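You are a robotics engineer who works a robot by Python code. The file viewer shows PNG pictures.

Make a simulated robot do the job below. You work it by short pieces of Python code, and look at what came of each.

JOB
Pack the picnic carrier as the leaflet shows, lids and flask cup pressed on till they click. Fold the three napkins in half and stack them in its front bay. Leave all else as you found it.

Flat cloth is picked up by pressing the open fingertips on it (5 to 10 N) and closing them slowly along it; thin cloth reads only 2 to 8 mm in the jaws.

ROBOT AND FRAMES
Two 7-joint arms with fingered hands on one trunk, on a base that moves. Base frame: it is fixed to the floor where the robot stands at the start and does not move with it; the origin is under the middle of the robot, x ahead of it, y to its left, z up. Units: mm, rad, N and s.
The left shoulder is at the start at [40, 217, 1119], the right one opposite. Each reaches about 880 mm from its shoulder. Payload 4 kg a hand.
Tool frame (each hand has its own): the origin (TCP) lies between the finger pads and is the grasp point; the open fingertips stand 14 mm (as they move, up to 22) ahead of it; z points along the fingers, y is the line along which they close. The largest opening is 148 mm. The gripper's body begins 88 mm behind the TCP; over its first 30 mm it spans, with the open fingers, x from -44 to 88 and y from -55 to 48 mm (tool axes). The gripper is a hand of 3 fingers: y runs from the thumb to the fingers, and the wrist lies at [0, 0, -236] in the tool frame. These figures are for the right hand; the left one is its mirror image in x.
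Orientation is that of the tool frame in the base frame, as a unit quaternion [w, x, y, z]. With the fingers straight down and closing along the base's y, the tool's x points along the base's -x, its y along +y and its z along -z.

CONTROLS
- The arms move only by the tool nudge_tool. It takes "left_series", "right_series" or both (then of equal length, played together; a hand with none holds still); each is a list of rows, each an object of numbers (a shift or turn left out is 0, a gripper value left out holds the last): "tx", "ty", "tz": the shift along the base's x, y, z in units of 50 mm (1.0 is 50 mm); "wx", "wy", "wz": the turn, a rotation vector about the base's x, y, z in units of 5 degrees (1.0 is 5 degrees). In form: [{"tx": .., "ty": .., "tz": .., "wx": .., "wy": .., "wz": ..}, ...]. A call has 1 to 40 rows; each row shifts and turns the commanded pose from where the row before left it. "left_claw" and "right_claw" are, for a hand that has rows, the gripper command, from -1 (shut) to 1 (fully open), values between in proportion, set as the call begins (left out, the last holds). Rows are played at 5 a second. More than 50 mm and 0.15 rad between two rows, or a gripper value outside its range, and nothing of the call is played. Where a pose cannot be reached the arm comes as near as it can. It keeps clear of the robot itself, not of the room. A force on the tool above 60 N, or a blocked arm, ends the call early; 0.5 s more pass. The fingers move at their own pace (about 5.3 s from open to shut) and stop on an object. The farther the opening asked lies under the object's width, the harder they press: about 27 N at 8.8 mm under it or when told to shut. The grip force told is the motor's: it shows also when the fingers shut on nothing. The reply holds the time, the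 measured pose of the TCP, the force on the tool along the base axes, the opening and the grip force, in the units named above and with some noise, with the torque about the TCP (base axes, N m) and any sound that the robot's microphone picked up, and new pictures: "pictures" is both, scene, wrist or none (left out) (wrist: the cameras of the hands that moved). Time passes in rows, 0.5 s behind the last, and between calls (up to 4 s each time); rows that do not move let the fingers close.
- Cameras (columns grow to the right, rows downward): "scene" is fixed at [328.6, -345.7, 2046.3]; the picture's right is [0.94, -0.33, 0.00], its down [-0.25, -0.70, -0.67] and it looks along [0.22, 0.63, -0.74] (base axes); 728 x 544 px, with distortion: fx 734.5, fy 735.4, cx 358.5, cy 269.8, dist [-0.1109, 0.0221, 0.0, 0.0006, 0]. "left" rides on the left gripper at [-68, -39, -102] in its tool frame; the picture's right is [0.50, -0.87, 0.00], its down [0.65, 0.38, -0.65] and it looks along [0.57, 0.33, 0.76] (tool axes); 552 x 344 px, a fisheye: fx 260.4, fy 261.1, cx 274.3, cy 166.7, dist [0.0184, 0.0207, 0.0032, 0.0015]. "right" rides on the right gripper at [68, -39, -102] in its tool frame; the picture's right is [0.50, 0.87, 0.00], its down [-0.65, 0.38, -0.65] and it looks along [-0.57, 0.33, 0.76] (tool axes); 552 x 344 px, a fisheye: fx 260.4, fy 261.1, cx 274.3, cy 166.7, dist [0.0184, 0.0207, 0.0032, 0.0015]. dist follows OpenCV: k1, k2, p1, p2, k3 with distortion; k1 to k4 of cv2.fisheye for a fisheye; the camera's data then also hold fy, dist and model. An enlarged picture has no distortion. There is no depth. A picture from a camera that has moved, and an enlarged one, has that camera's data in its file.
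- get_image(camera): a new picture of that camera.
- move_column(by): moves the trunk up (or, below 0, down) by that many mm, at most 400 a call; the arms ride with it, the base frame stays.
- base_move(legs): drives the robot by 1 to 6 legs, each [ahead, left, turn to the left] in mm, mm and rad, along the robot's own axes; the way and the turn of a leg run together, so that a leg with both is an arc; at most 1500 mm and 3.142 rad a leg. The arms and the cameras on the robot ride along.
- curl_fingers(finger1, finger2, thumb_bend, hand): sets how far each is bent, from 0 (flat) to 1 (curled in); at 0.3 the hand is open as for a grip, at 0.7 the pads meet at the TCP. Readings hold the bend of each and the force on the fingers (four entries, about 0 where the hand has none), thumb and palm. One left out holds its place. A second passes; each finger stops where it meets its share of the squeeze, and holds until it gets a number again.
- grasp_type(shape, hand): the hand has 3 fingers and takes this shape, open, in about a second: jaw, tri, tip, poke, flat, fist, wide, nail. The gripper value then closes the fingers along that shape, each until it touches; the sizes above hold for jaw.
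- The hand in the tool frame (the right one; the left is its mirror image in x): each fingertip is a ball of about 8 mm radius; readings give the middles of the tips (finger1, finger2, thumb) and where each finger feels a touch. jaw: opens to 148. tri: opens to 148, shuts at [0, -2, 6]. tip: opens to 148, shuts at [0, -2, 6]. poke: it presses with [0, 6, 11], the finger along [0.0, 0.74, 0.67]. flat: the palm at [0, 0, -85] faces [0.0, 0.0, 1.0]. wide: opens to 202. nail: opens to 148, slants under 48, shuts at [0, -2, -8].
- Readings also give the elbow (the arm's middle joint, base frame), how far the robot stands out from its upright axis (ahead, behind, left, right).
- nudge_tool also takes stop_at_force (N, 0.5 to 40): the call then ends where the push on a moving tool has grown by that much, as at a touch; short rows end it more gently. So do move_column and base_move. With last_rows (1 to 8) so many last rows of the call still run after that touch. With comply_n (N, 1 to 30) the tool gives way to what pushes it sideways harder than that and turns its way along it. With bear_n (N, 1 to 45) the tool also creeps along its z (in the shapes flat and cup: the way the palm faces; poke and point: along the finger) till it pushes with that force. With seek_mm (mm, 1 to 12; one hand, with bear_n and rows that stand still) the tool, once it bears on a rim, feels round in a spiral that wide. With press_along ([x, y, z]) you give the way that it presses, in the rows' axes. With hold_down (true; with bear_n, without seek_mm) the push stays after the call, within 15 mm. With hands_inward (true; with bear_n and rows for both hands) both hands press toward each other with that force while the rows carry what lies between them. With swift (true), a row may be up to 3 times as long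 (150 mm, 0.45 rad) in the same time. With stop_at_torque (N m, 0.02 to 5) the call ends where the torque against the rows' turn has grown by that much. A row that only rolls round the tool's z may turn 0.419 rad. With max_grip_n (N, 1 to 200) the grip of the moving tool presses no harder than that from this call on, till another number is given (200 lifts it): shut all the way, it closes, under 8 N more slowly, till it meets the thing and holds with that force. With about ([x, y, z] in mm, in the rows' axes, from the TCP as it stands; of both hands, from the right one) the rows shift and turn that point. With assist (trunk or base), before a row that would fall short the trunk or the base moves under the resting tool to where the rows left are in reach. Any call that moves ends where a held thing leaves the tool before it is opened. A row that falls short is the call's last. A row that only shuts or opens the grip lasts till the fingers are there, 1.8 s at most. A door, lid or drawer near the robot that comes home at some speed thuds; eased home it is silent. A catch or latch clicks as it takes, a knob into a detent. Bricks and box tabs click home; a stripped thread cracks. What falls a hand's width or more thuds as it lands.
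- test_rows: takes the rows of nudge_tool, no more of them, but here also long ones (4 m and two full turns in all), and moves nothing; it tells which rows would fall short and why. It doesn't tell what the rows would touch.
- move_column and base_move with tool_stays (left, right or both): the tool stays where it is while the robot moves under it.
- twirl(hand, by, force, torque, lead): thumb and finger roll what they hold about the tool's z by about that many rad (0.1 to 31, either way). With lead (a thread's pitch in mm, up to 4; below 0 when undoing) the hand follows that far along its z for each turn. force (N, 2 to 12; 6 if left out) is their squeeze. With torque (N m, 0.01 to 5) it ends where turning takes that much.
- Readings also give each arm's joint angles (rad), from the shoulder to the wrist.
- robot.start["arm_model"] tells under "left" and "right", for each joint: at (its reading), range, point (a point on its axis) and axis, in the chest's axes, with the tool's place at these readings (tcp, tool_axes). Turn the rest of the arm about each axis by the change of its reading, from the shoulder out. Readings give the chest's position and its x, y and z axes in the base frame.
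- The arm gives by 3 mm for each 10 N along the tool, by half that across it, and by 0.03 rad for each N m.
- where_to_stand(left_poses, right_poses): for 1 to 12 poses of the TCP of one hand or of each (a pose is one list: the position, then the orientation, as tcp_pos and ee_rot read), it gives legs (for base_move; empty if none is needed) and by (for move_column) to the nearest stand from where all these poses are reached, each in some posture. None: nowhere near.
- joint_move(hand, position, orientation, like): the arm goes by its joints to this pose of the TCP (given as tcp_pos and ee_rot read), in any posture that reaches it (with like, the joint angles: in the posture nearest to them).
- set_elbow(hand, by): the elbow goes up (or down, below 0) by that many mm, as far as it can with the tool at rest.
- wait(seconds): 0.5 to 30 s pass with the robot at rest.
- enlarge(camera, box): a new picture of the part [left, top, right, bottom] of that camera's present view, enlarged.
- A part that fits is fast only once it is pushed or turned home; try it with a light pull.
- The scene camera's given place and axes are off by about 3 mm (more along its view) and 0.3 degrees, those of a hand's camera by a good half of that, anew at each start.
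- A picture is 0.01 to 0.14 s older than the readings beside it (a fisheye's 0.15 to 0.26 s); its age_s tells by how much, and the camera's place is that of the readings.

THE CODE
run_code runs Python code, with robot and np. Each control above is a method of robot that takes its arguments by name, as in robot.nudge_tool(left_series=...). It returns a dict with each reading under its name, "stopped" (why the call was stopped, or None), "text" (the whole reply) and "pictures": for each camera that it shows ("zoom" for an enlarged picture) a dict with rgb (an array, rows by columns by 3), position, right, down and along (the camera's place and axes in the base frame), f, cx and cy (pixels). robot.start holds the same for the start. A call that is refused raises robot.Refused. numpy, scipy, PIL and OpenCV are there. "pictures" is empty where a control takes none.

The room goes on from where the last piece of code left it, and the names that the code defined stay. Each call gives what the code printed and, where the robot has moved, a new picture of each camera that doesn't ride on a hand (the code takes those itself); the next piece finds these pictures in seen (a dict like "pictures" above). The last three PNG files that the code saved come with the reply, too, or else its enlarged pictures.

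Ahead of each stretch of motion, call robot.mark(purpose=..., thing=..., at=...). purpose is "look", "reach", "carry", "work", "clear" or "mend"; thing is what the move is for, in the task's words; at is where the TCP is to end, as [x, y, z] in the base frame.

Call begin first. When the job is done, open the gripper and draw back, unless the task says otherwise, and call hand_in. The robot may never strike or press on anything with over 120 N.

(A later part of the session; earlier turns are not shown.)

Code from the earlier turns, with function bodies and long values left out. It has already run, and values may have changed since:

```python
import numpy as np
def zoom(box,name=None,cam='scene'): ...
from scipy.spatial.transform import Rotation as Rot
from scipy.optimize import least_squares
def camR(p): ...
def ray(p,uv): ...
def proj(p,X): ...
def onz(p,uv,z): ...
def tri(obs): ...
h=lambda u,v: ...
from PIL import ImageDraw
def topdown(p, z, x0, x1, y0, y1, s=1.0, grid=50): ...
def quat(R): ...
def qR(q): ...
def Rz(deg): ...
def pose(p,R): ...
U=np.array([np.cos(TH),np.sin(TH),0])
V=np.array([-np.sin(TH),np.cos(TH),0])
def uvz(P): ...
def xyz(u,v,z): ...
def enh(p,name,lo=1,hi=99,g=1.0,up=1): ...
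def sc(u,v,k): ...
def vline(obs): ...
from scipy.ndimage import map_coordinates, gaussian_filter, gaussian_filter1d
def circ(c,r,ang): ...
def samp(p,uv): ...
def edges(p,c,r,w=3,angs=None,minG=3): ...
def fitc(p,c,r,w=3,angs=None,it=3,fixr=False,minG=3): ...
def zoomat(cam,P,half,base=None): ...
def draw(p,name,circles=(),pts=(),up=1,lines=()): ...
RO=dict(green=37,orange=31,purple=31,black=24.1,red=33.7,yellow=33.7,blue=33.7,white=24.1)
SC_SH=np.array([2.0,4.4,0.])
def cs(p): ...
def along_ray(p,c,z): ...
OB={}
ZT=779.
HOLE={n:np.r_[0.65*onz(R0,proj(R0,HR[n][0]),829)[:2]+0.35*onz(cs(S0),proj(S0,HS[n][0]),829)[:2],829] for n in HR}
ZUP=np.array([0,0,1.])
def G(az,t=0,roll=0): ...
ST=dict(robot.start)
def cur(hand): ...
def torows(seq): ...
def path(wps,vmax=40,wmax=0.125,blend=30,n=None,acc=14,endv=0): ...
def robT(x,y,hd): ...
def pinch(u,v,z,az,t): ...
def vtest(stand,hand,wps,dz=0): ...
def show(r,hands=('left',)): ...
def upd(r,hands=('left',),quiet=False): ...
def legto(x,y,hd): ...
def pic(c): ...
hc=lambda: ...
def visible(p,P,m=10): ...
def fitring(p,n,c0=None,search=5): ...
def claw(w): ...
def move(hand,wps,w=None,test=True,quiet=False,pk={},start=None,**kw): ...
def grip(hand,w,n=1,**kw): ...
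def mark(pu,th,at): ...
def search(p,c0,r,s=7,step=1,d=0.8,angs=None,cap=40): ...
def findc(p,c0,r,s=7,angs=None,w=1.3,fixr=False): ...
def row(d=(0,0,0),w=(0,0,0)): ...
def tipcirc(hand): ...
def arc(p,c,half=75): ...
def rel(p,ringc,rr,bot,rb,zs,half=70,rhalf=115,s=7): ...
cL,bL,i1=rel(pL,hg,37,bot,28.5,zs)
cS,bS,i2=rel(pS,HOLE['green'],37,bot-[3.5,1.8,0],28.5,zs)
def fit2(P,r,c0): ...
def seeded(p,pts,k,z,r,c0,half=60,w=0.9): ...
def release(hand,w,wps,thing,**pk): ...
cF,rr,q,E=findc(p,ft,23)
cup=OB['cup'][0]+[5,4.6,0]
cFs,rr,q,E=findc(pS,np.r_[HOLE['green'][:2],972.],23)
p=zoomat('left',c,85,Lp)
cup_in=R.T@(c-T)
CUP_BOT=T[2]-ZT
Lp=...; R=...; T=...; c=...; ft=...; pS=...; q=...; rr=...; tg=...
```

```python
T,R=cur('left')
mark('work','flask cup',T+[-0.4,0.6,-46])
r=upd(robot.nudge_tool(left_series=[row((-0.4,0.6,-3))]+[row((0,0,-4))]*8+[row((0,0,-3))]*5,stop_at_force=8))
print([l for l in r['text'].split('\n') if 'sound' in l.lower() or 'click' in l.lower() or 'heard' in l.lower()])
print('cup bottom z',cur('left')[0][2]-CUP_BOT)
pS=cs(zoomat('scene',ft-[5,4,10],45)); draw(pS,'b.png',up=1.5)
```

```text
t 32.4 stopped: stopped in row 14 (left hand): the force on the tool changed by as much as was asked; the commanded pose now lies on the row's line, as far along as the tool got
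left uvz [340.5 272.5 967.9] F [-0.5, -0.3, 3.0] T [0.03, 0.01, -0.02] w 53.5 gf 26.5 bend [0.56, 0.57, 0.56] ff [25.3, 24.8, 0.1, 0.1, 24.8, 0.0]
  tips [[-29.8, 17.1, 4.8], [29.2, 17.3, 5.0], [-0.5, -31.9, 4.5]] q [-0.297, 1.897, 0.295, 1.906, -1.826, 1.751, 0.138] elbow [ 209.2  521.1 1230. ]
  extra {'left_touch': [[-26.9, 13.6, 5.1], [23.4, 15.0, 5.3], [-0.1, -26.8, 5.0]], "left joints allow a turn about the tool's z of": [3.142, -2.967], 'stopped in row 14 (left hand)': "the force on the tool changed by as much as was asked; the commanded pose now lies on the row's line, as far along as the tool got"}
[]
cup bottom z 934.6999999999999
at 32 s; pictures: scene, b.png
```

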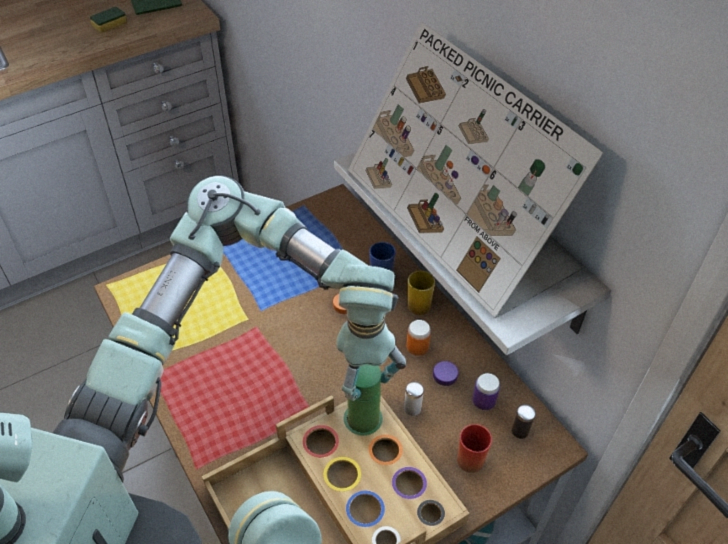

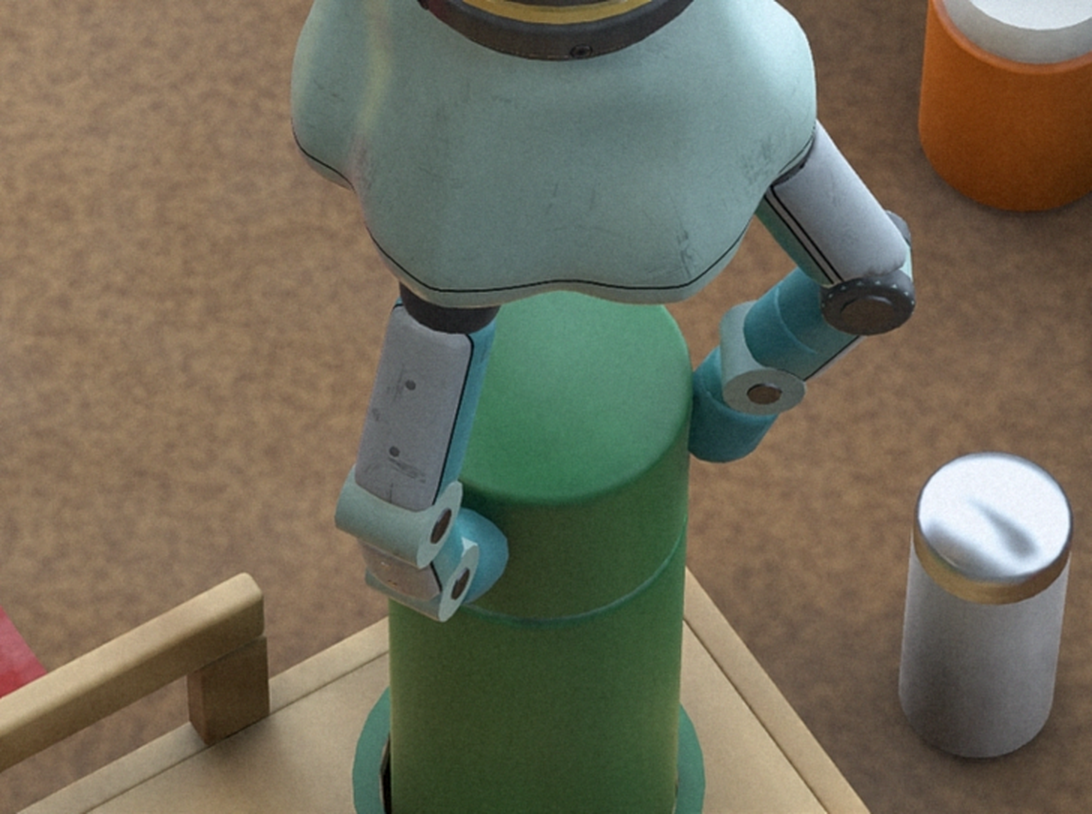

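```python
T,R=cur('left')
mark('work','flask cup',T+[0,0,-3])
r=upd(robot.nudge_tool(left_series=[row((0,0,-1.5))]*9,stop_at_force=30))
print(r['text'][:400])
pS=cs(zoomat('scene',ft-[5,4,10],45)); draw(pS,'b.png',up=1.5)
```

```text
t 34.5 stopped: None
left uvz [340.2 272.3 965.6] F [-0.3, 3.4, 23.4] T [0.09, 0.04, 0.03] w 53.8 gf 27.2 bend [0.56, 0.57, 0.56] ff [28.4, 27.2, 0.0, 0.0, 27.6, 0.1]
  tips [[-29.8, 17.1, 4.8], [29.2, 17.3, 5.0], [0.1, -30.3, 5.5]] q [-0.305, 1.894, 0.295, 1.908, -1.829, 1.737, 0.147] elbow [ 210.1  520.9 1229. ]
  extra {'left_touch': [[-26.7, 14.8, 4.6], [25.2, 14.7, 5.3], [0.7, -27.8, 4.5]], "left joints allow a turn about the tool's z of": [3.142, -2.793], 'heard': 'snap'}
time_s: 34.5
left_tcp_pos: [585.2, 333.7, 965.6]
left_ee_rot: [0.004, -0.583, 0.813, -0.001]
left_contact_force: [-0.3, 3.4, 23.4]
left_ft_torque: [0.09, 0.04, 0.03]
left_grip_width: 53.8
left_grasp_force: 27.2
left_shape: jaw
left_bend: [0.56, 0.57, 0.56]
left_finger forces: [28.4, 27.2, 0.0, 0.0, 27.6, 0.1]
left_fingertips: [[-29.8, 17.1, 4.8], [29.2, 17.3, 5.0], [0.1, -30.3, 5.5]]
left_touch: [
at 34 s; pictures: scene, b.png
```

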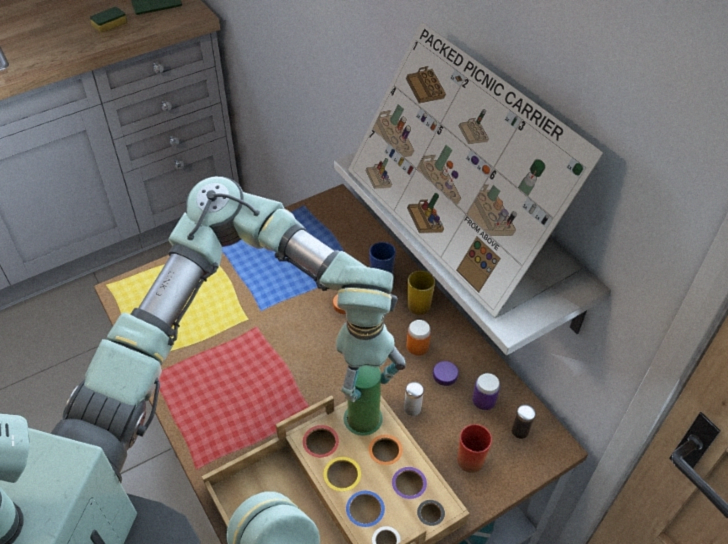

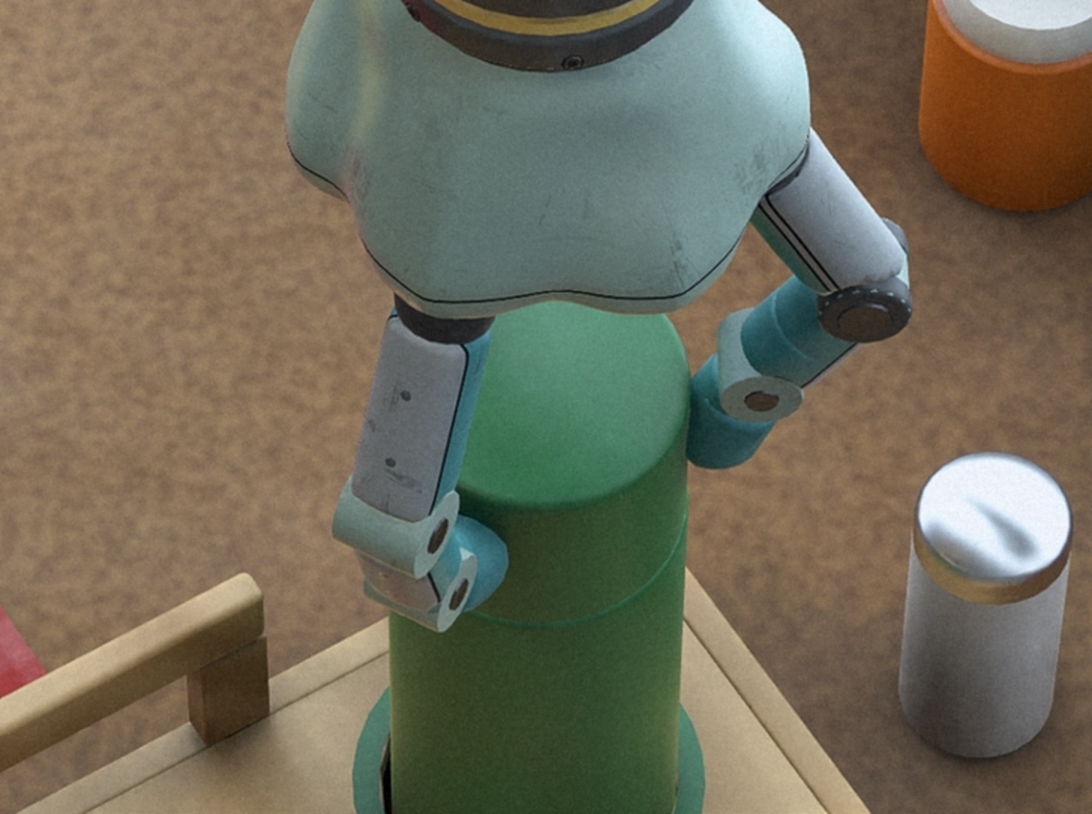

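```python
T,R=cur('left')
mark('work','flask cup',T+[0,0,5])
r=upd(robot.nudge_tool(left_series=[row((0,0,6)),row((0,0,6)),row((0,0,4)),row(),row(),row()]))
pS=cs(zoomat('scene',ft-[5,4,10],45)); draw(pS,'b.png',up=1.5)
```

```text
t 36.0 stopped: None
left uvz [340.6 272.9 968.9] F [0.2, -0.1, -2.8] T [0.02, 0.01, -0.03] w 53.8 gf 26.3 bend [0.56, 0.57, 0.56] ff [26.1, 26.2, 0.0, 0.1, 26.1, 0.0]
  tips [[-29.8, 17.1, 4.8], [29.2, 17.3, 5.0], [-0.1, -32.5, 4.1]] q [-0.288, 1.901, 0.286, 1.909, -1.82, 1.751, 0.138] elbow [ 208.2  521.3 1232. ]
  extra {'left_mean force': [0.02, 0.02, -2.61], 'left_touch': [[-26.0, 14.8, 4.8], [25.1, 14.7, 5.0], [0.9, -27.2, 4.9]], 'right_mean force': [-0.16, -0.11, 0.09], "left joints allow a turn about the tool's z of": [3.142, -2.967]}
at 36 s; pictures: scene, b.png
```

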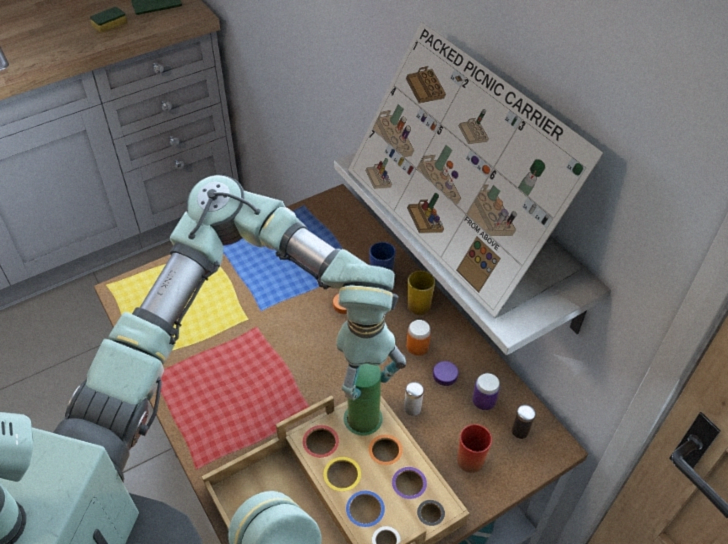

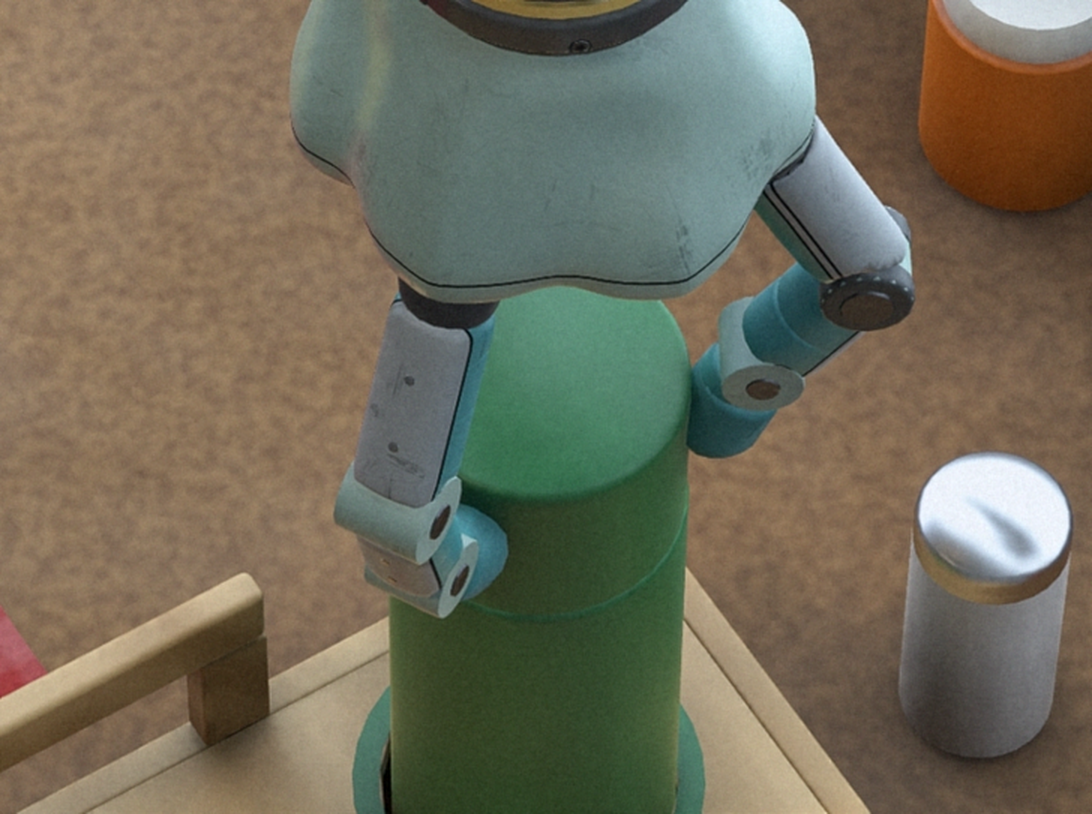

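```python
T,R=cur('left')
mark('work','flask cup',T+[0,0,-2.5])
r=upd(robot.nudge_tool(left_series=[row((0,0,-3))]))
T,R=cur('left')
r=release('left',80,[(T+[0,0,45],R)],'flask cup')
Lp=pic('left'); T,R=cur('left')
camT=R.T@(np.array(Lp['position'])-T)
for w,a,b in ((148,(912,278),(881,164)),(88,(912,279),(780,205)),(78,(903,276),(764,212)),(32,(831,283),(684,243))):
    out=[]
    for px,xo in ((a,-10.5),(b,-9.5)):
        d=R.T@ray(Lp,h(*px))[0]; out.append(camT+d*(xo-camT[0])/d[0])
    print(w,out)
AM=robot.start['arm_model']
def fk(hand,q):
    m=AM[hand]; Rr=np.eye(3); t=np.zeros(3); pts=[]
    for i in range(7):
        a=Rr@np.array(m['axis'][i]); a/=np.linalg.norm(a); p=Rr@np.array(m['point'][i])+t; pts.append(p)
        Q=Rot.from_rotvec(a*(q[i]-m['at'][i])).as_matrix(); Rr=Q@Rr; t=Q@(t-p)+p
    C=np.array(ST['chest axes']).T; c0=np.array(ST['chest position'])
    return C@(Rr@np.array(m['tcp'])+t)+c0, C@Rr@np.array(m['tool_axes']).T, [C@p+c0 for p in pts]
p_,R_,pts=fk('left',ST['left_joint angles']); print(p_-T,np.degrees(Rot.from_matrix(R_@R.T).magnitude()),uvz(np.array(pts)))
```

```text
t 36.5 stopped: None
left uvz [340.2 272.6 966.8] F [-0.3, 0.0, -1.9] T [0.0, -0.04, 0.0] w 53.8 gf 27.3 bend [0.56, 0.57, 0.56] ff [26.1, 26.3, 0.0, 0.1, 26.0, 0.0]
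  tips [[-29.8, 17.1, 4.8], [29.2, 17.3, 5.0], [-0.1, -32.5, 4.1]] q [-0.291, 1.899, 0.286, 1.911, -1.822, 1.745, 0.143] elbow [ 209.2  521.1 1231. ]
  extra {'left_touch': [[-25.9, 14.6, 4.9], [25.1, 14.9, 4.7], [1.2, -27.2, 4.8]], "left joints allow a turn about the tool's z of": [3.142, -2.967]}
t 38.8 stopped: None
left uvz [ 340.4  273.1 1011.7] F [0.0, 0.2, -0.4] T [-0.03, -0.02, 0.0] w 79.8 gf 0.0 bend [0.49, 0.49, 0.48] ff [0.0, 0.0, 0.0, 0.0, 0.1, 0.0]
  tips [[-41.3, 23.7, 5.4], [41.0, 23.7, 6.4], [-0.2, -47.8, 5.8]] q [-0.213, 1.962, 0.283, 1.862, -1.768, 1.826, 0.066] elbow [ 199.4  518.  1256. ]
  extra {"left joints allow a turn about the tool's z of": [2.967, -2.967]}
148 [array([-10.5, -66.8, -50.4]), array([ -9.5, -78.9, -19.7])]
88 [array([-10.5, -66.7, -50.6]), array([ -9.5, -57. , -18.8])]
78 [array([-10.5, -65.9, -49.3]), array([ -9.5, -53.6, -18.8])]
32 [array([-10.5, -55.9, -44.6]), array([ -9.5, -36.9, -17.4])]
[-4.   0.5  3.4] 0.2620985976786371 [[-128.2  274.6 1118.9]
 [ -78.6  324.1 1118.8]
 [  -0.7  389.4 1159.6]
 [ 200.   518.4 1256.3]
 [ 261.   447.4 1262.1]
 [ 335.8  274.2 1250.8]
 [ 335.9  274.3 1195.8]]
at 39 s; pictures: scene
```

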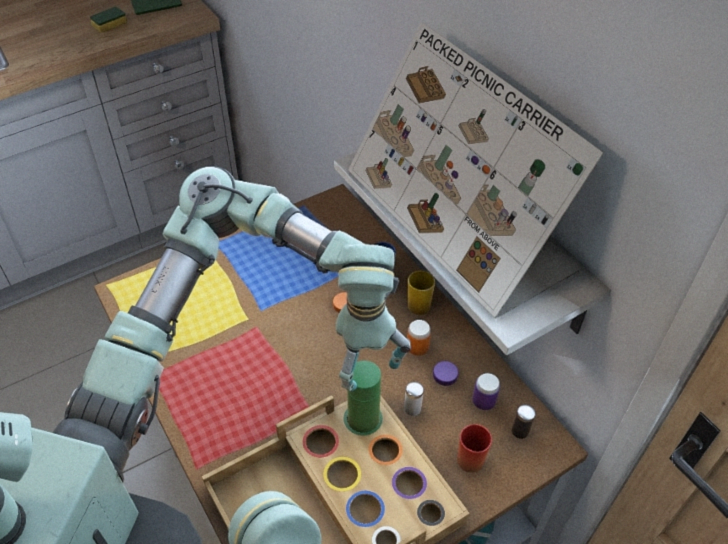

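```python
DL=np.array([5.2,4.3,0.])   # scene estimate -> left arm's told frame
POS={n:OB[n][0]+DL for n in OB}
HL={n:HOLE[n]+[5.4,4.3,0] for n in HOLE}
RAD=dict(flask=29.5,cup=29.5,olid=25,plid=25,ojar=23,pjar=23,pepper=16.5,salt=16.5,btum=29,ytum=29,rtum=29)
HGT=dict(flask=182,cup=42,olid=17,plid=17,ojar=68,pjar=68,pepper=73,salt=73,btum=88,ytum=88,rtum=88)
POS['flask']=np.array([585,333.5,977.]); POS.pop('cup',None)
BOX=dict(shelf=([478,95,1130],[730,618,1400]),wall=([715,-900,0],[800,1500,2000]),table=([0,0,700],[680,922,779]),
  deck=([196,14,779],[398,322,829]),hL=([178,312,829],[307,324,868]),hR=([178,13,829],[307,24,868]),wF=([26,14,779],[40,322,829]),wL=([26,310,779],[196,322,829]),wR=([26,14,779],[196,24,829]),floor=([26,14,779],[196,322,790]),
  brk1=([600,135,1000],[730,175,1130]),brk2=([600,530,1000],[730,580,1130]))
def handsph(hand,rt):
    S=[];N=[]; sx=-1 if hand=='left' else 1
    for nm,ang,r in (('f1',np.radians(90-60*sx),rt[0]),('f2',np.radians(90+60*sx),rt[1]),('th',np.radians(-90),rt[2])):
        e=np.array([np.cos(ang),np.sin(ang),0]); pts=[(35,-88,12),(min(67,44+.47*r),-47,11.5),(20+.71*r,-17,10),(r+3,5,9)]
        for a,b in zip(pts[:-1],pts[1:]):
            for s in (0,.33,.67,1):
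                q=np.array(a)*(1-s)+np.array(b)*s; S.append([*(e*q[0]+[0,0,q[1]]),q[2]]); N.append(nm)
        for z in (-100,-120): S.append([*(e*32+[0,0,z]),19]); N.append('palm')
    S+= [[0,0,-118,37],[0,0,-150,34],[0,0,-175,34],[0,0,-200,40],[0,0,-236,50]]; N+=['palm','flange','flange','flange','wrist']
    S+= [[68*sx*1.08,-39*1.08,-108,20],[52*sx,-30,-116,12],[38*sx,-22,-120,12]]; N+=['cam','cam','cam']
    return np.array(S),N
def clear(seq,rt,hand='left',held=None,skip=(),top=5,verbose=True):
    S,N=handsph(hand,rt if hasattr(rt,'__len__') else [rt]*3); res={}
    fine=[]
    for (p0,Ra),(p1,Rb) in zip(seq[:-1],seq[1:]):
        for s in (0,.33,.67): fine.append((p0*(1-s)+p1*s,(Rot.from_rotvec(s*Rot.from_matrix(Rb@Ra.T).as_rotvec())).as_matrix()@Ra))
    fine.append(seq[-1])
    if held is not None:  # (name, top point in tool, axis-up in tool)
        nm,tp,ax=held; e1=np.cross(ax,[1,0.1,0]); e1/=np.linalg.norm(e1); e2=np.cross(ax,e1)
        ex=[[*(tp-ax*hh+RAD[nm]*(e1*np.cos(a)+e2*np.sin(a))),0] for hh in (0,HGT[nm]/2,HGT[nm]) for a in np.arange(0,6.28,.52)]
        S=np.vstack([S,ex]); N=N+['held']*len(ex); skip=tuple(skip)+(nm,)
    for k,(p,R) in enumerate(fine):
        P=S[:,:3]@R.T+p; Q=uvz(P); D={}
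        for n,c in POS.items():
            if n in skip: continue
            dr=np.linalg.norm(P[:,:2]-c[:2],axis=1)-RAD[n]; dz=P[:,2]-c[2]
            D[n]=np.where((dr<0)&(dz<0),np.maximum(dr,dz),np.hypot(np.maximum(dr,0),np.maximum(dz,0)))-S[:,3]
        for n,(lo,hi) in BOX.items():
            if n in skip: continue
            e=np.maximum(np.array(lo)-Q,Q-np.array(hi)); D[n]=np.linalg.norm(np.maximum(e,0),axis=1)+np.minimum(e.max(1),0)-S[:,3]
        for n,d in D.items():
            for grp in (False,True):
                m=np.array([x=='held' for x in N])==grp
                if not m.any(): continue
                i=np.where(m)[0][d[m].argmin()]; key=(n,grp)
                if key not in res or d[i]<res[key][0]: res[key]=(round(float(d[i])),n,N[i],round(k/3,1))
    out=sorted(res.values())
    if verbose: print('  clearance:',out[:top],'of',len(seq)-1)
    return out
def ik(hand,p,R,q0,swivel_w=None):
    lo,hi=np.array(AM[hand]['range']).T
    def f(q):
        a,B,pts=fk(hand,q); e=np.r_[(a-p),Rot.from_matrix(B@R.T).as_rotvec()*200,(q-q0)*0.5]
        if swivel_w is not None: e=np.r_[e,0.3*(pts[3][2]-swivel_w)]
        return e
    s=least_squares(f,np.clip(q0,lo+1e-3,hi-1e-3),bounds=(lo,hi)); a,B,pts=fk(hand,s.x); return s.x,np.linalg.norm(a-p),uvz(pts[3])
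def PINCH(n,R_=None):
    r=(RAD[n]+8.5)/0.866 if R_ is None else (R_+8.5)/0.866; return np.array([0,r/2,4.])
def pp(P,az,t,pin): R=G(az,t); return np.array(P,float)-R@pin,R
pin=PINCH('ojar'); print(pin)
g=np.r_[POS['ojar'][:2],831.]; hO=np.r_[HL['orange'][:2],842.]
for t,az in ((40,0),(45,0),(45,-10)):
    print(t,az); w=pp(g,az,t,pin); clear([w,w],48,skip=['ojar'])
    for ez in (1100,1180,1250): print('   ',ez,*ik('left',*w,np.array(ST['left_joint angles']),ez))
for t,az in ((40,35),(45,25),(45,35),(45,45)):
    print(t,az); w=pp(hO,az,t,pin); clear([w,w],[39,39,40],skip=['ojar','deck'])
    for ez in (1100,1180,1250): print('   ',ez,*ik('left',*w,np.array(ST['left_joint angles']),ez))
```

```text
[ 0.  18.2  4. ]
40 0
  clearance: [(28, 'plid', 'f2', 1.0), (38, 'table', 'f1', 1.0), (45, 'ytum', 'f1', 1.0), (53, 'salt', 'f2', 0.0), (62, 'flask', 'wrist', 1.0)] of 1
    1100 [-0.2  1.5 -0.   1.6 -2.5  1.1  0.8] 0.00817697528572871 [ 198.6  563.1 1100. ]
    1180 [-0.5  1.8 -0.1  1.6 -2.4  0.7  1.3] 0.0035244352747871755 [ 218.2  530.1 1180. ]
    1250 [-0.7  2.2 -0.4  1.6 -2.7  0.3  2.1] 0.024895984158869906 [ 243.2  440.7 1249.7]
45 0
  clearance: [(28, 'plid', 'f2', 1.0), (37, 'table', 'f1', 0.0), (45, 'ytum', 'f1', 1.0), (50, 'flask', 'wrist', 0.0), (51, 'salt', 'f2', 0.0)] of 1
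    1100 [ 2.2  1.6 -2.6  1.7 -2.7  1.   1. ] 0.10430148569144755 [ 193.2  569.2 1101. ]
    1180 [-0.4  1.8 -0.2  1.7 -2.7  0.7  1.5] 0.004306411976240538 [ 216.   533.2 1180. ]
    1250 [-0.6  2.1 -0.4  1.7 -2.9  0.5  2.2] 0.9978742951238574 [ 238.7  461.6 1239.9]
45 -10
  clearance: [(30, 'plid', 'f2', 0.0), (37, 'table', 'f1', 0.0), (38, 'ytum', 'f1', 0.0), (54, 'salt', 'f2', 0.0), (75, 'flask', 'wrist', 0.0)] of 1
    1100 [ 1.9  1.6 -2.2  1.6 -2.5  0.8  0.8] 0.014347026237560128 [ 182.   581.1 1100.4]
    1180 [-0.3  1.8 -0.4  1.6 -2.6  0.5  1.4] 0.005112088839989524 [ 206.7  545.8 1179.9]
    1250 [-0.5  2.  -0.4  1.6 -2.9  0.4  2. ] 2.099618795598503 [ 226.1  495.9 1227.9]
40 35
  clearance: [(14, 'flask', 'f1', 1.0), (51, 'table', 'f1', 0.0), (61, 'salt', 'th', 0.0), (79, 'hL', 'f1', 1.0), (92, 'rtum', 'f2', 0.0)] of 1
    1100 [-1.2  2.3  0.7  2.1 -2.6  1.9  2. ] 3.825926601539238 [ 278.3  348.8 1198. ]
    1180 [-1.2  2.3  0.7  2.1 -2.6  1.9  2.1] 0.8086512387653744 [ 278.2  337.8 1201.1]
    1250 [-1.   2.5  0.4  2.1 -2.4  1.6  2.3] 0.004119616678400692 [ 262.1  292.7 1250. ]
45 25
  clearance: [(8, 'flask', 'f1', 0.0), (51, 'table', 'f1', 0.0), (67, 'salt', 'th', 1.0), (75, 'hL', 'f1', 1.0), (93, 'hR', 'f2', 0.0)] of 1
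    1100 [-1.2  2.3  0.6  2.2 -2.8  1.9  2. ] 4.276437019901865 [ 278.6  347.1 1197.5]
    1180 [-1.2  2.3  0.6  2.2 -2.8  1.9  2. ] 0.9191759156670024 [ 278.3  333.2 1201.3]
    1250 [-1.   2.5  0.4  2.2 -2.6  1.6  2.3] 0.004913728316029074 [ 260.9  281.8 1250. ]
45 35
  clearance: [(14, 'flask', 'f1', 1.0), (51, 'table', 'f1', 0.0), (66, 'salt', 'th', 0.0), (79, 'hL', 'f1', 1.0), (92, 'rtum', 'f2', 0.0)] of 1
    1100 [-1.2  2.3  0.6  2.1 -2.6  1.9  2.1] 4.078222851657498 [ 277.5  321.5 1205.1]
    1180 [-1.2  2.4  0.6  2.1 -2.6  1.9  2.1] 1.0719407491131212 [ 276.5  309.6 1208.1]
    1250 [-1.   2.5  0.4  2.1 -2.4  1.6  2.4] 0.00454964523624354 [ 258.2  263.9 1250. ]
45 45
  clearance: [(16, 'flask', 'th', 0.0), (51, 'table', 'f1', 0.0), (68, 'salt', 'th', 1.0), (83, 'hL', 'f1', 1.0), (89, 'rtum', 'f2', 0.0)] of 1
    1100 [-1.2  2.4  0.6  2.  -2.5  1.9  2.2] 3.86483761797488 [ 275.3  300.1 1210.9]
    1180 [-1.2  2.4  0.6  2.  -2.5  1.9  2.2] 1.1421114410033262 [ 273.7  289.6 1213.4]
    1250 [-1.1  2.6  0.4  2.  -2.3  1.7  2.4] 0.3704684399958045 [ 257.9  254.2 1245.9]
at 39 s; pictures: none, as the robot has not moved
```

```python
for t,az in ((35,35),(35,45),(38,35),(38,40)):
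    print(t,az); w=pp(hO,az,t,pin); clear([w,w],[39,39,44],skip=['ojar','deck'],top=3)
t=38
W=lambda u,v,z,az,tt=None:pp(xyz(u,v,z),az,t if tt is None else tt,pin)
gu=uvz(g); hu=uvz(hO); print(gu,hu)
T,R=cur('left')
reach=[(xyz(375,385,1000),G(-15,12)),W(gu[0]-35,gu[1],885,0),pp(g,0,t,pin)]
seq=path([cur('left')]+reach,blend=[50,35]); clear(seq,48)
carry=[W(gu[0]-8,gu[1]-4,875,0),W(495,330,925,5),W(480,225,925,25),W(hu[0]+10,hu[1],915,38),W(hu[0],hu[1],831+56,38)]
seq2=path([reach[-1]]+carry,blend=[30,40,50,20])
Rg=reach[-1][1]; held=('ojar',pin+Rg.T@[0,0,16],Rg.T@ZUP)
clear(seq2,[32,32,48],held=held,skip=['table'],top=7)
allw=[cur('left')]+reach+carry+[W(hu[0],hu[1],842,38)]
print(robot.test_rows(left_series=torows(allw))['text'])
```

```text
35 35
  clearance: [(10, 'flask', 'cam', 0.0), (52, 'table', 'f1', 1.0), (55, 'salt', 'th', 1.0)] of 1
35 45
  clearance: [(15, 'flask', 'th', 0.0), (52, 'table', 'f1', 1.0), (57, 'salt', 'th', 1.0)] of 1
38 35
  clearance: [(14, 'flask', 'f1', 1.0), (51, 'table', 'f1', 0.0), (58, 'salt', 'th', 1.0)] of 1
38 40
  clearance: [(17, 'flask', 'f1', 1.0), (51, 'table', 'f1', 0.0), (58, 'salt', 'th', 0.0)] of 1
[542.  386.2 831. ] [339.9 195.8 842. ]
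  clearance: [(12, 'flask', 'f2', 3.0), (12, 'ojar', 'f1', 13.0), (28, 'plid', 'f2', 13.0), (38, 'table', 'f1', 13.0), (41, 'shelf', 'cam', 5.7)] of 13
  clearance: [(1, 'flask', 'f1', 9.3), (6, 'deck', 'held', 14.0), (18, 'salt', 'held', 8.3), (24, 'flask', 'held', 14.0), (40, 'plid', 'f2', 0.0), (41, 'plid', 'held', 1.7), (47, 'shelf', 'wrist', 3.0)] of 14
every row is in reach
left fingertips at the last pose, as now bent (base frame): [[566.0, 282.0, 838.0], [628.0, 229.0, 837.0], [634.0, 299.0, 881.0]]
at 39 s; pictures: scene
```

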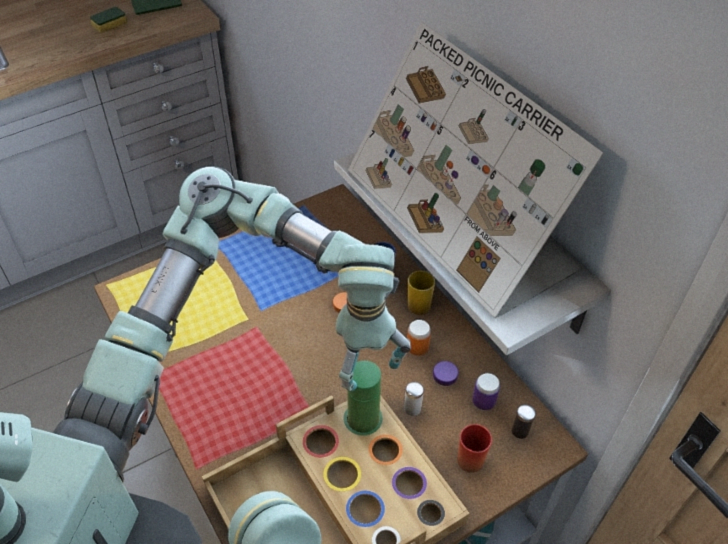

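```python
reach=[(xyz(375,385,1012),G(-15,10)),W(gu[0]-35,gu[1],885,0),pp(g,0,t,pin)]
clear(path([cur('left')]+reach,blend=[50,35]),48)
mark('reach','orange jar',reach[-1][0])
r=move('left',reach,pk=dict(blend=[50,35]))
T,R=cur('left'); Lp=pic('left')
p=zoomat('left',POS['ojar'],70,Lp); c,rr,q,E=findc(p,POS['ojar'],20,s=5); print('jar top',c,rr,q,'rel pinch (u,v)',uvz(c)-uvz(T+R@pin))
draw(p,'a.png',[(c,rr),(c-[0,0,10],23)],up=1.3); draw(Lp,'b.png',[(POS[n],RAD[n]) for n in POS],pts=[T+R@np.array(x) for x in ST['left_fingertips']],up=2)
pS=cs(zoomat('scene',g+[0,0,20],60)); draw(pS,'c.png',up=1.3)
```

```text
clearance: [(12, 'ojar', 'f1', 13.0), (19, 'flask', 'f2', 2.7), (28, 'plid', 'f2', 13.0), (33, 'shelf', 'cam', 5.7), (38, 'table', 'f1', 13.0)] of 13
t 42.1 stopped: None
left uvz [553.5 386.2 845. ] F [-0.9, 0.2, -0.4] T [0.09, -0.12, 0.03] w 79.8 gf 0.1 bend [0.49, 0.49, 0.48] ff [0.1, 0.0, 0.0, 0.1, 0.0, 0.0]
  tips [[-41.3, 23.7, 5.4], [41.0, 23.7, 6.4], [-0.2, -47.8, 5.8]] q [0.667, 1.571, -0.946, 1.602, -2.478, 1.051, 0.831] elbow [ 199.9  561.7 1111. ]
  extra {"left joints allow a turn about the tool's z of": [3.84, -2.094]}
  rows 13 err [-0.3 -0.1 -0.3] [ 0.1  0.  -0. ]
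jar top [762.4 486.9 847.2] 19.87412991212937 0.9666666666666667 rel pinch (u,v) [ 2.3  1.6 16.5]
at 42 s; pictures: scene, a.png, b.png, c.png
```

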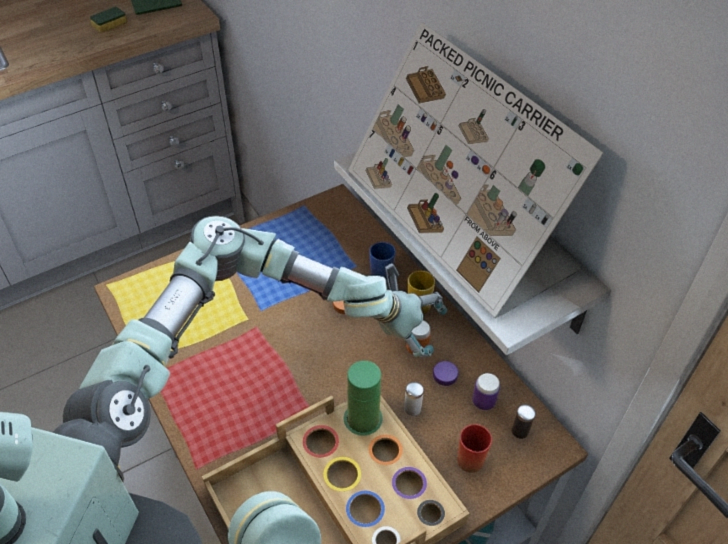

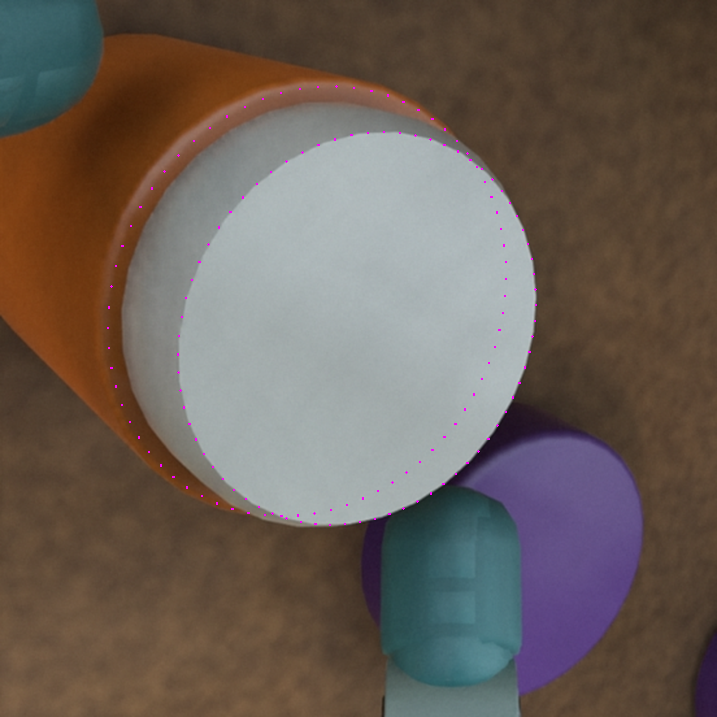

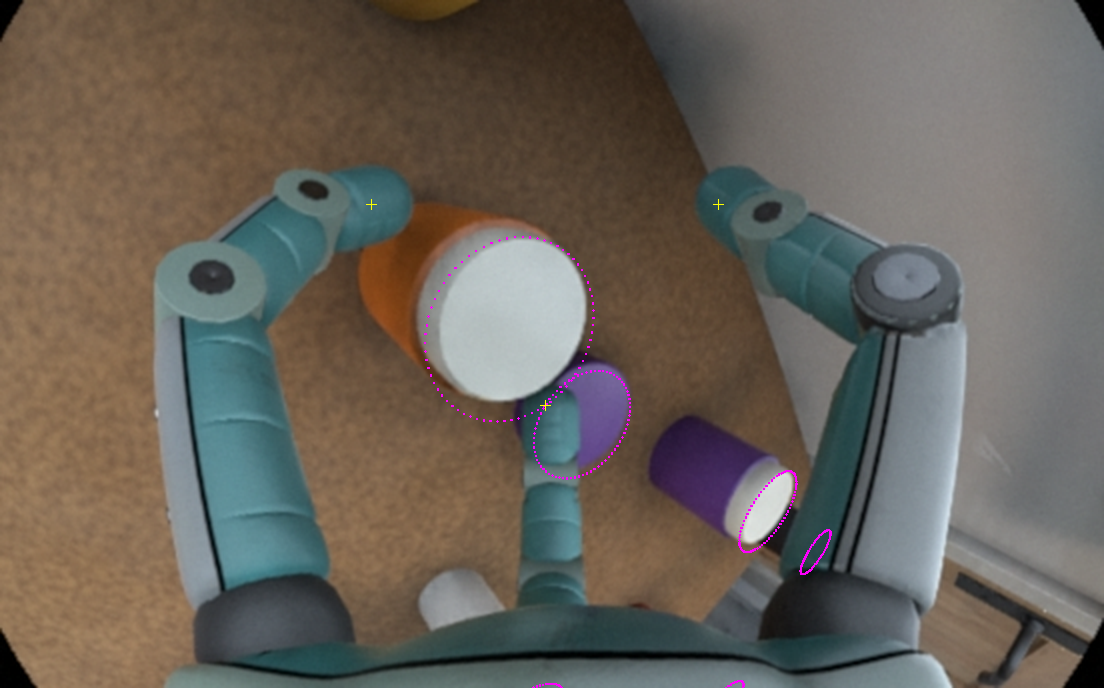

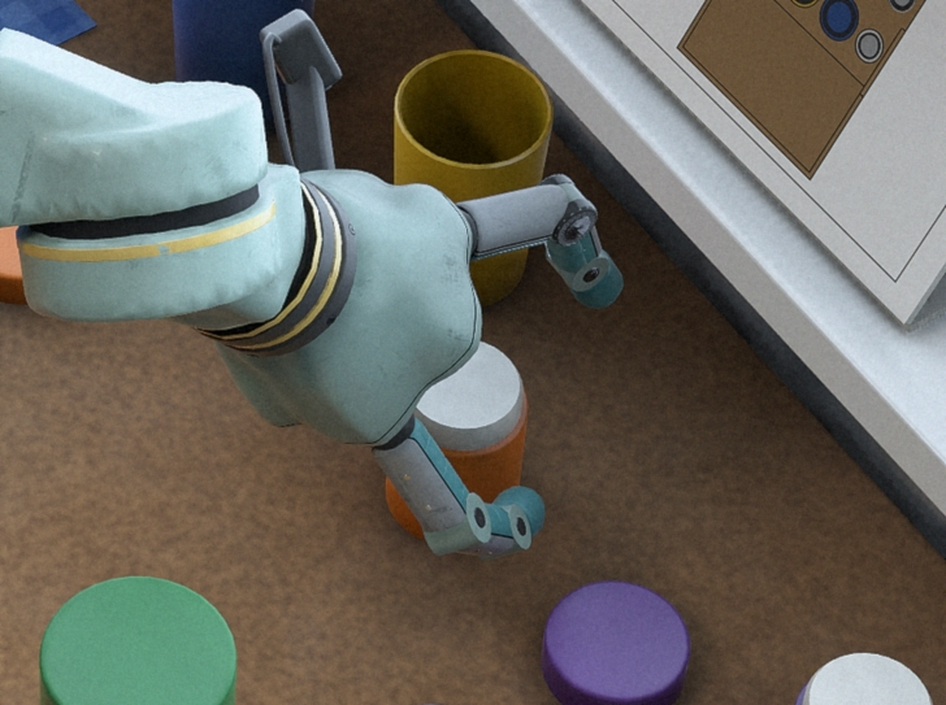

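```python
mark('reach','orange jar',cur('left')[0])
r=upd(robot.curl_fingers(finger1=0.68,finger2=0.68,hand='left'))
T,R=cur('left'); Lp=pic('left')
p=zoomat('left',c,70,Lp); c2,rr,q,E=findc(p,c,20,s=5); print('jar top',c2,rr,q,'moved',c2-c,'tool',R.T@(c2-T))
draw(Lp,'b.png',[(c2,20),(np.r_[c2[:2],779],23)],pts=[T+R@np.array(x) for x in ST['left_fingertips']],up=2)
pS=cs(zoomat('scene',g+[0,0,20],45)); draw(pS,'c.png',up=1.3)
```

```text
t 43.5 stopped: None
left uvz [553.6 386.3 844.3] F [-1.2, 0.2, -0.3] T [0.09, -0.16, 0.02] w 53.2 gf 6.6 bend [0.56, 0.55, 0.48] ff [6.4, 6.4, 0.1, 0.1, 0.0, 0.0]
  tips [[-29.0, 13.3, 11.5], [29.1, 13.5, 10.9], [-0.2, -47.8, 5.8]] q [0.665, 1.571, -0.946, 1.602, -2.477, 1.049, 0.833] elbow [ 199.9  561.7 1111. ]
  extra {'left_mean force': [-1.04, 0.07, -0.29], 'left_touch': [[-23.2, 13.2, 11.5], [24.0, 13.1, 11.1], None], 'right_mean force': [-0.02, -0.1, -0.11]}
jar top [768.6 484.2 847.2] 20.23963272244364 0.9666666666666667 moved [ 6.2 -2.7  0. ] tool [ 2.3  1.5 -4.8]
at 44 s; pictures: scene, b.png, c.png
```

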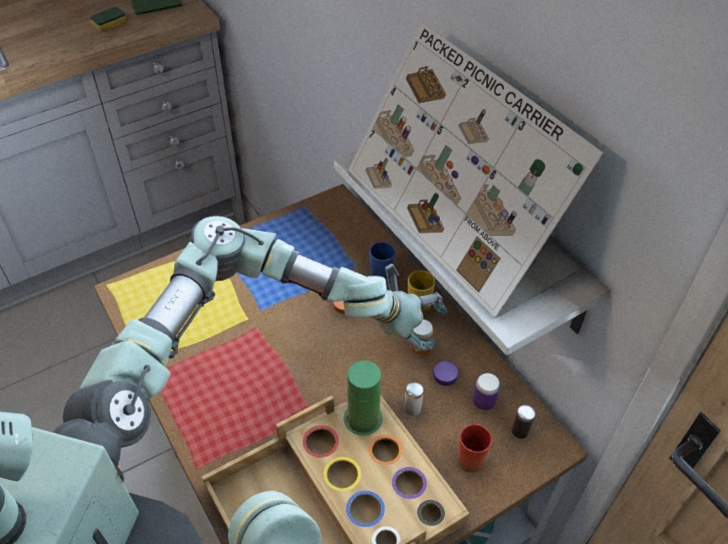

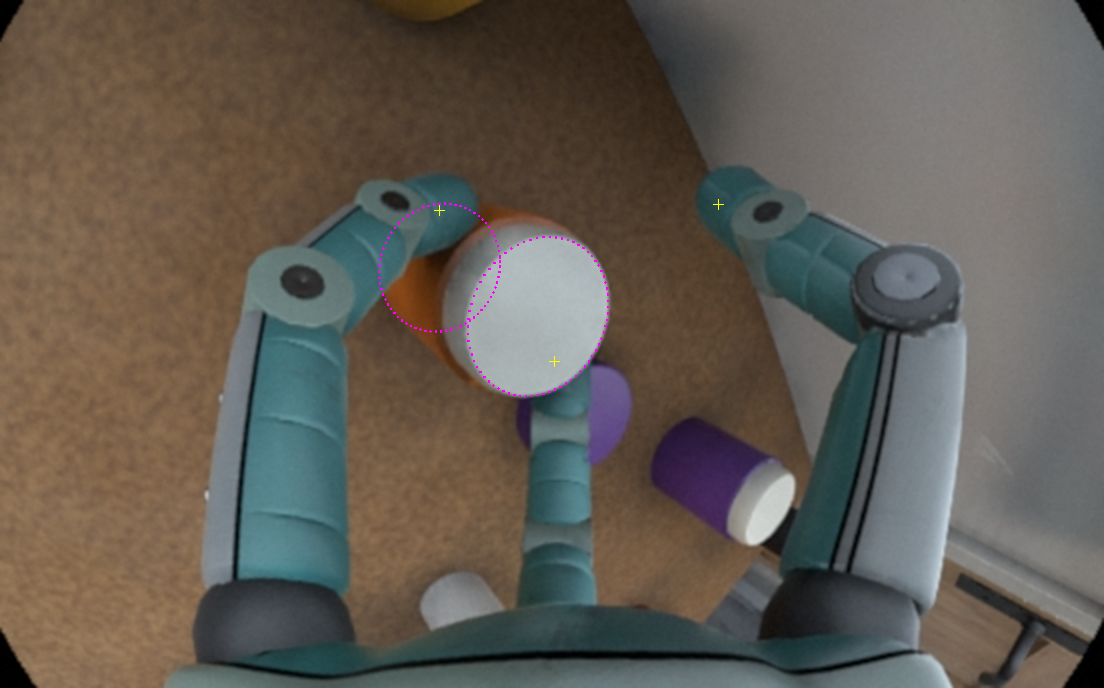

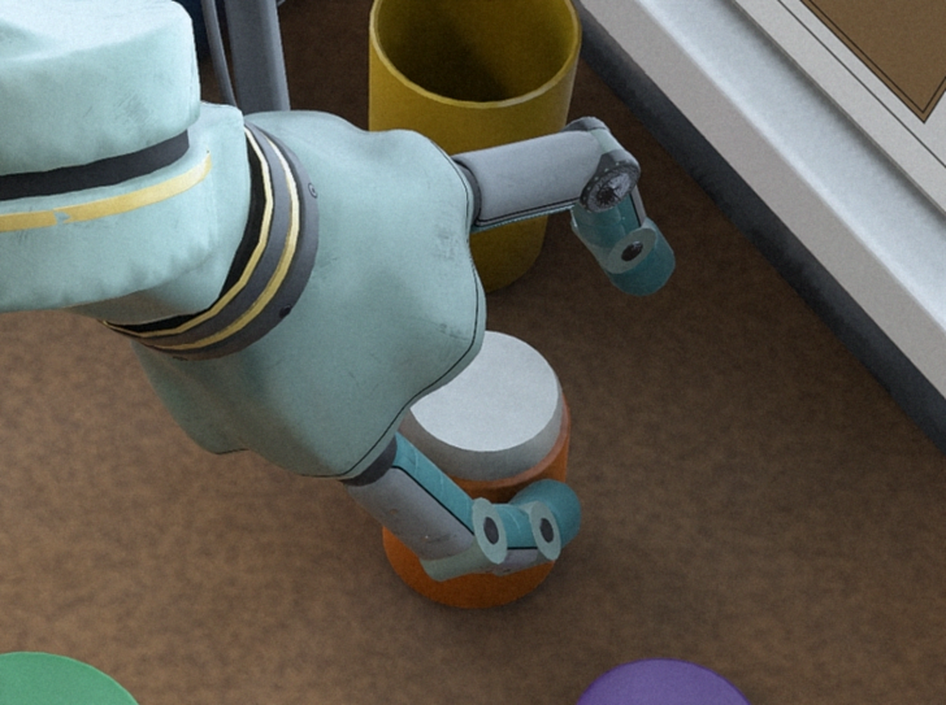

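```python
def cs2(p):
    q=dict(p); q['position']=np.array([328.6,-345.7,2046.3])+SC_SH+DL; q.pop('_f',None); return q
# model of a thing: list of (height under top, radius, kind)
MOD=dict(jar=dict(H=68,rt=20,full=True,side=((12,23.2),(66,23.2)),rb=22.9),
         shaker=dict(H=73,rt=16.2,full=True,side=((3,16.6),(71,16.6)),rb=16.2),
         tum=dict(H=88,rt=28.8,full=True,side=((2,28.8),(86,25.6)),rb=25.2),
         lid=dict(H=17,rt=24.7,full=True,side=((2,25.2),(16,25.2)),rb=25.1))
def cylpts(m,top,ax,cam):
    """points and outward directions of the outline; ax = up"""
    ax=ax/np.linalg.norm(ax); d=cam-top; e1=d-ax*(d@ax); e1/=np.linalg.norm(e1); e2=np.cross(ax,e1); P=[];Nn=[];K=[]
    for a in np.radians(np.arange(0,360,6)):
        n=e1*np.cos(a)+e2*np.sin(a); P.append(top+m['rt']*n); Nn.append(n); K.append(0)
    b=top-ax*(m['H']-0.5); dist=(cam-b)@e1; half=np.arccos(min(1,m['rb']/dist))*0.9
    for a in np.linspace(-half,half,31):
        n=e1*np.cos(a)+e2*np.sin(a); P.append(b+m['rb']*n); Nn.append(n); K.append(1)
    (h0,r0),(h1,r1)=m['side']
    for s in np.linspace(0,1,16):
        hh=h0+(h1-h0)*s; r=r0+(r1-r0)*s; c=top-ax*hh; a=np.arccos(np.clip((r+(r0-r1)/(h1-h0)*((cam-c)@ax))/((cam-c)@e1),-1,1))
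        for sg in (-1,1):
            n=e1*np.cos(a)+sg*e2*np.sin(a); P.append(c+r*n); Nn.append(n); K.append(2)
    return np.array(P),np.array(Nn),np.array(K)
def outline(m,top,ax,p):
    cam=np.array(p['position']); P,Nn,K=cylpts(m,top,ax,cam); ax=ax/np.linalg.norm(ax)
    uv=proj(p,P); tg=np.where((K==2)[:,None],ax,np.cross(ax,Nn)); t2=proj(p,P+0.1*tg)-uv; n2=np.c_[t2[:,1],-t2[:,0]]; n2/=np.linalg.norm(n2,axis=1)[:,None]
    return uv,n2,K,p['f']/((P-cam)@camR(p)[2])
def fitcyl(m,top,ax,pics,ws=(3,2,1.2,0.8),kinds=(0,1,2),free=(1,1,1,1,1),minG=2.0):
    top=np.array(top,float); ax=np.array(ax,float)/np.linalg.norm(ax); fr=np.array(free,float)
    for w in ws:
        T_=[]
        for p in pics:
            uv,n2,K,s=outline(m,top,ax,p); H,W_=p['rgb'].shape[:2]; off=np.arange(-w,w+.01,0.1); tg=[];idx=[]
            for i in range(len(uv)):
                if K[i] not in kinds: continue
                q=uv[i]+np.outer(off*s[i],n2[i])
                if q.min()<2 or q[:,0].max()>W_-3 or q[:,1].max()>H-3: continue
                g_=np.linalg.norm(gaussian_filter1d(samp(p,q),2,axis=0,order=1),axis=1)*10; j=g_.argmax()
                if 1<j<len(off)-2 and g_[j]>minG: tg.append(q[j]); idx.append(i)
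            T_.append((np.array(tg).reshape(-1,2),np.array(idx,int)))
        def unp(x): 
            x=x*fr; a=ax+np.array([x[3],x[4],0])/m['H']; return top+x[:3],a/np.linalg.norm(a)
        def f(x):
            tp,a=unp(x); e=[]
            for p,(tg,idx) in zip(pics,T_):
                uv,n2,K,s=outline(m,tp,a,p); e.append(((tg-uv[idx])*n2[idx]).sum(1)/s[idx])
            return np.r_[np.concatenate(e),x*0.03]
        s_=least_squares(f,np.zeros(5),loss='cauchy',f_scale=max(0.25,w/5)); top,ax=unp(s_.x)
    return top,ax,round(float(np.mean(np.abs(s_.fun[:-5])<0.4)),2)
def drawcyl(m,top,ax,p,name=None,up=1.3,circles=()):
    im=draw(p,None,circles,up=up); d=ImageDraw.Draw(im); uv=(outline(m,top,ax,p)[0]+.5)*up-.5
    for q in uv: d.ellipse([q[0]-1,q[1]-1,q[0]+1,q[1]+1],fill=(0,255,255))
    if name: im.save(name)
    return im
pL=zoomat('left',c2-[0,0,30],85,Lp); pS=cs2(zoomat('scene',g+[0,0,-5],45))
for pics in ([pL],[pL,pS]):
    tp,ax,q=fitcyl(MOD['jar'],c2+[0,1,1.5],[0.03,0,1],pics); print(tp,uvz(tp),'tilt',np.degrees([ax@U,ax@V]),q,'base',uvz(tp-68*ax))
drawcyl(MOD['jar'],tp,ax,pL,'a.png'); drawcyl(MOD['jar'],tp,ax,pS,'b.png')
```

```text
[767.6 485.4 849.3] [548.8 385.4 849.3] tilt [-0.8 -1.3] 0.85 base [549.7 386.9 781.4]
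[768.2 484.4 847.4] [549.1 384.3 847.4] tilt [-0.2  0.2] 0.64 base [549.3 384.1 779.4]
at 44 s; pictures: a.png, b.png
```

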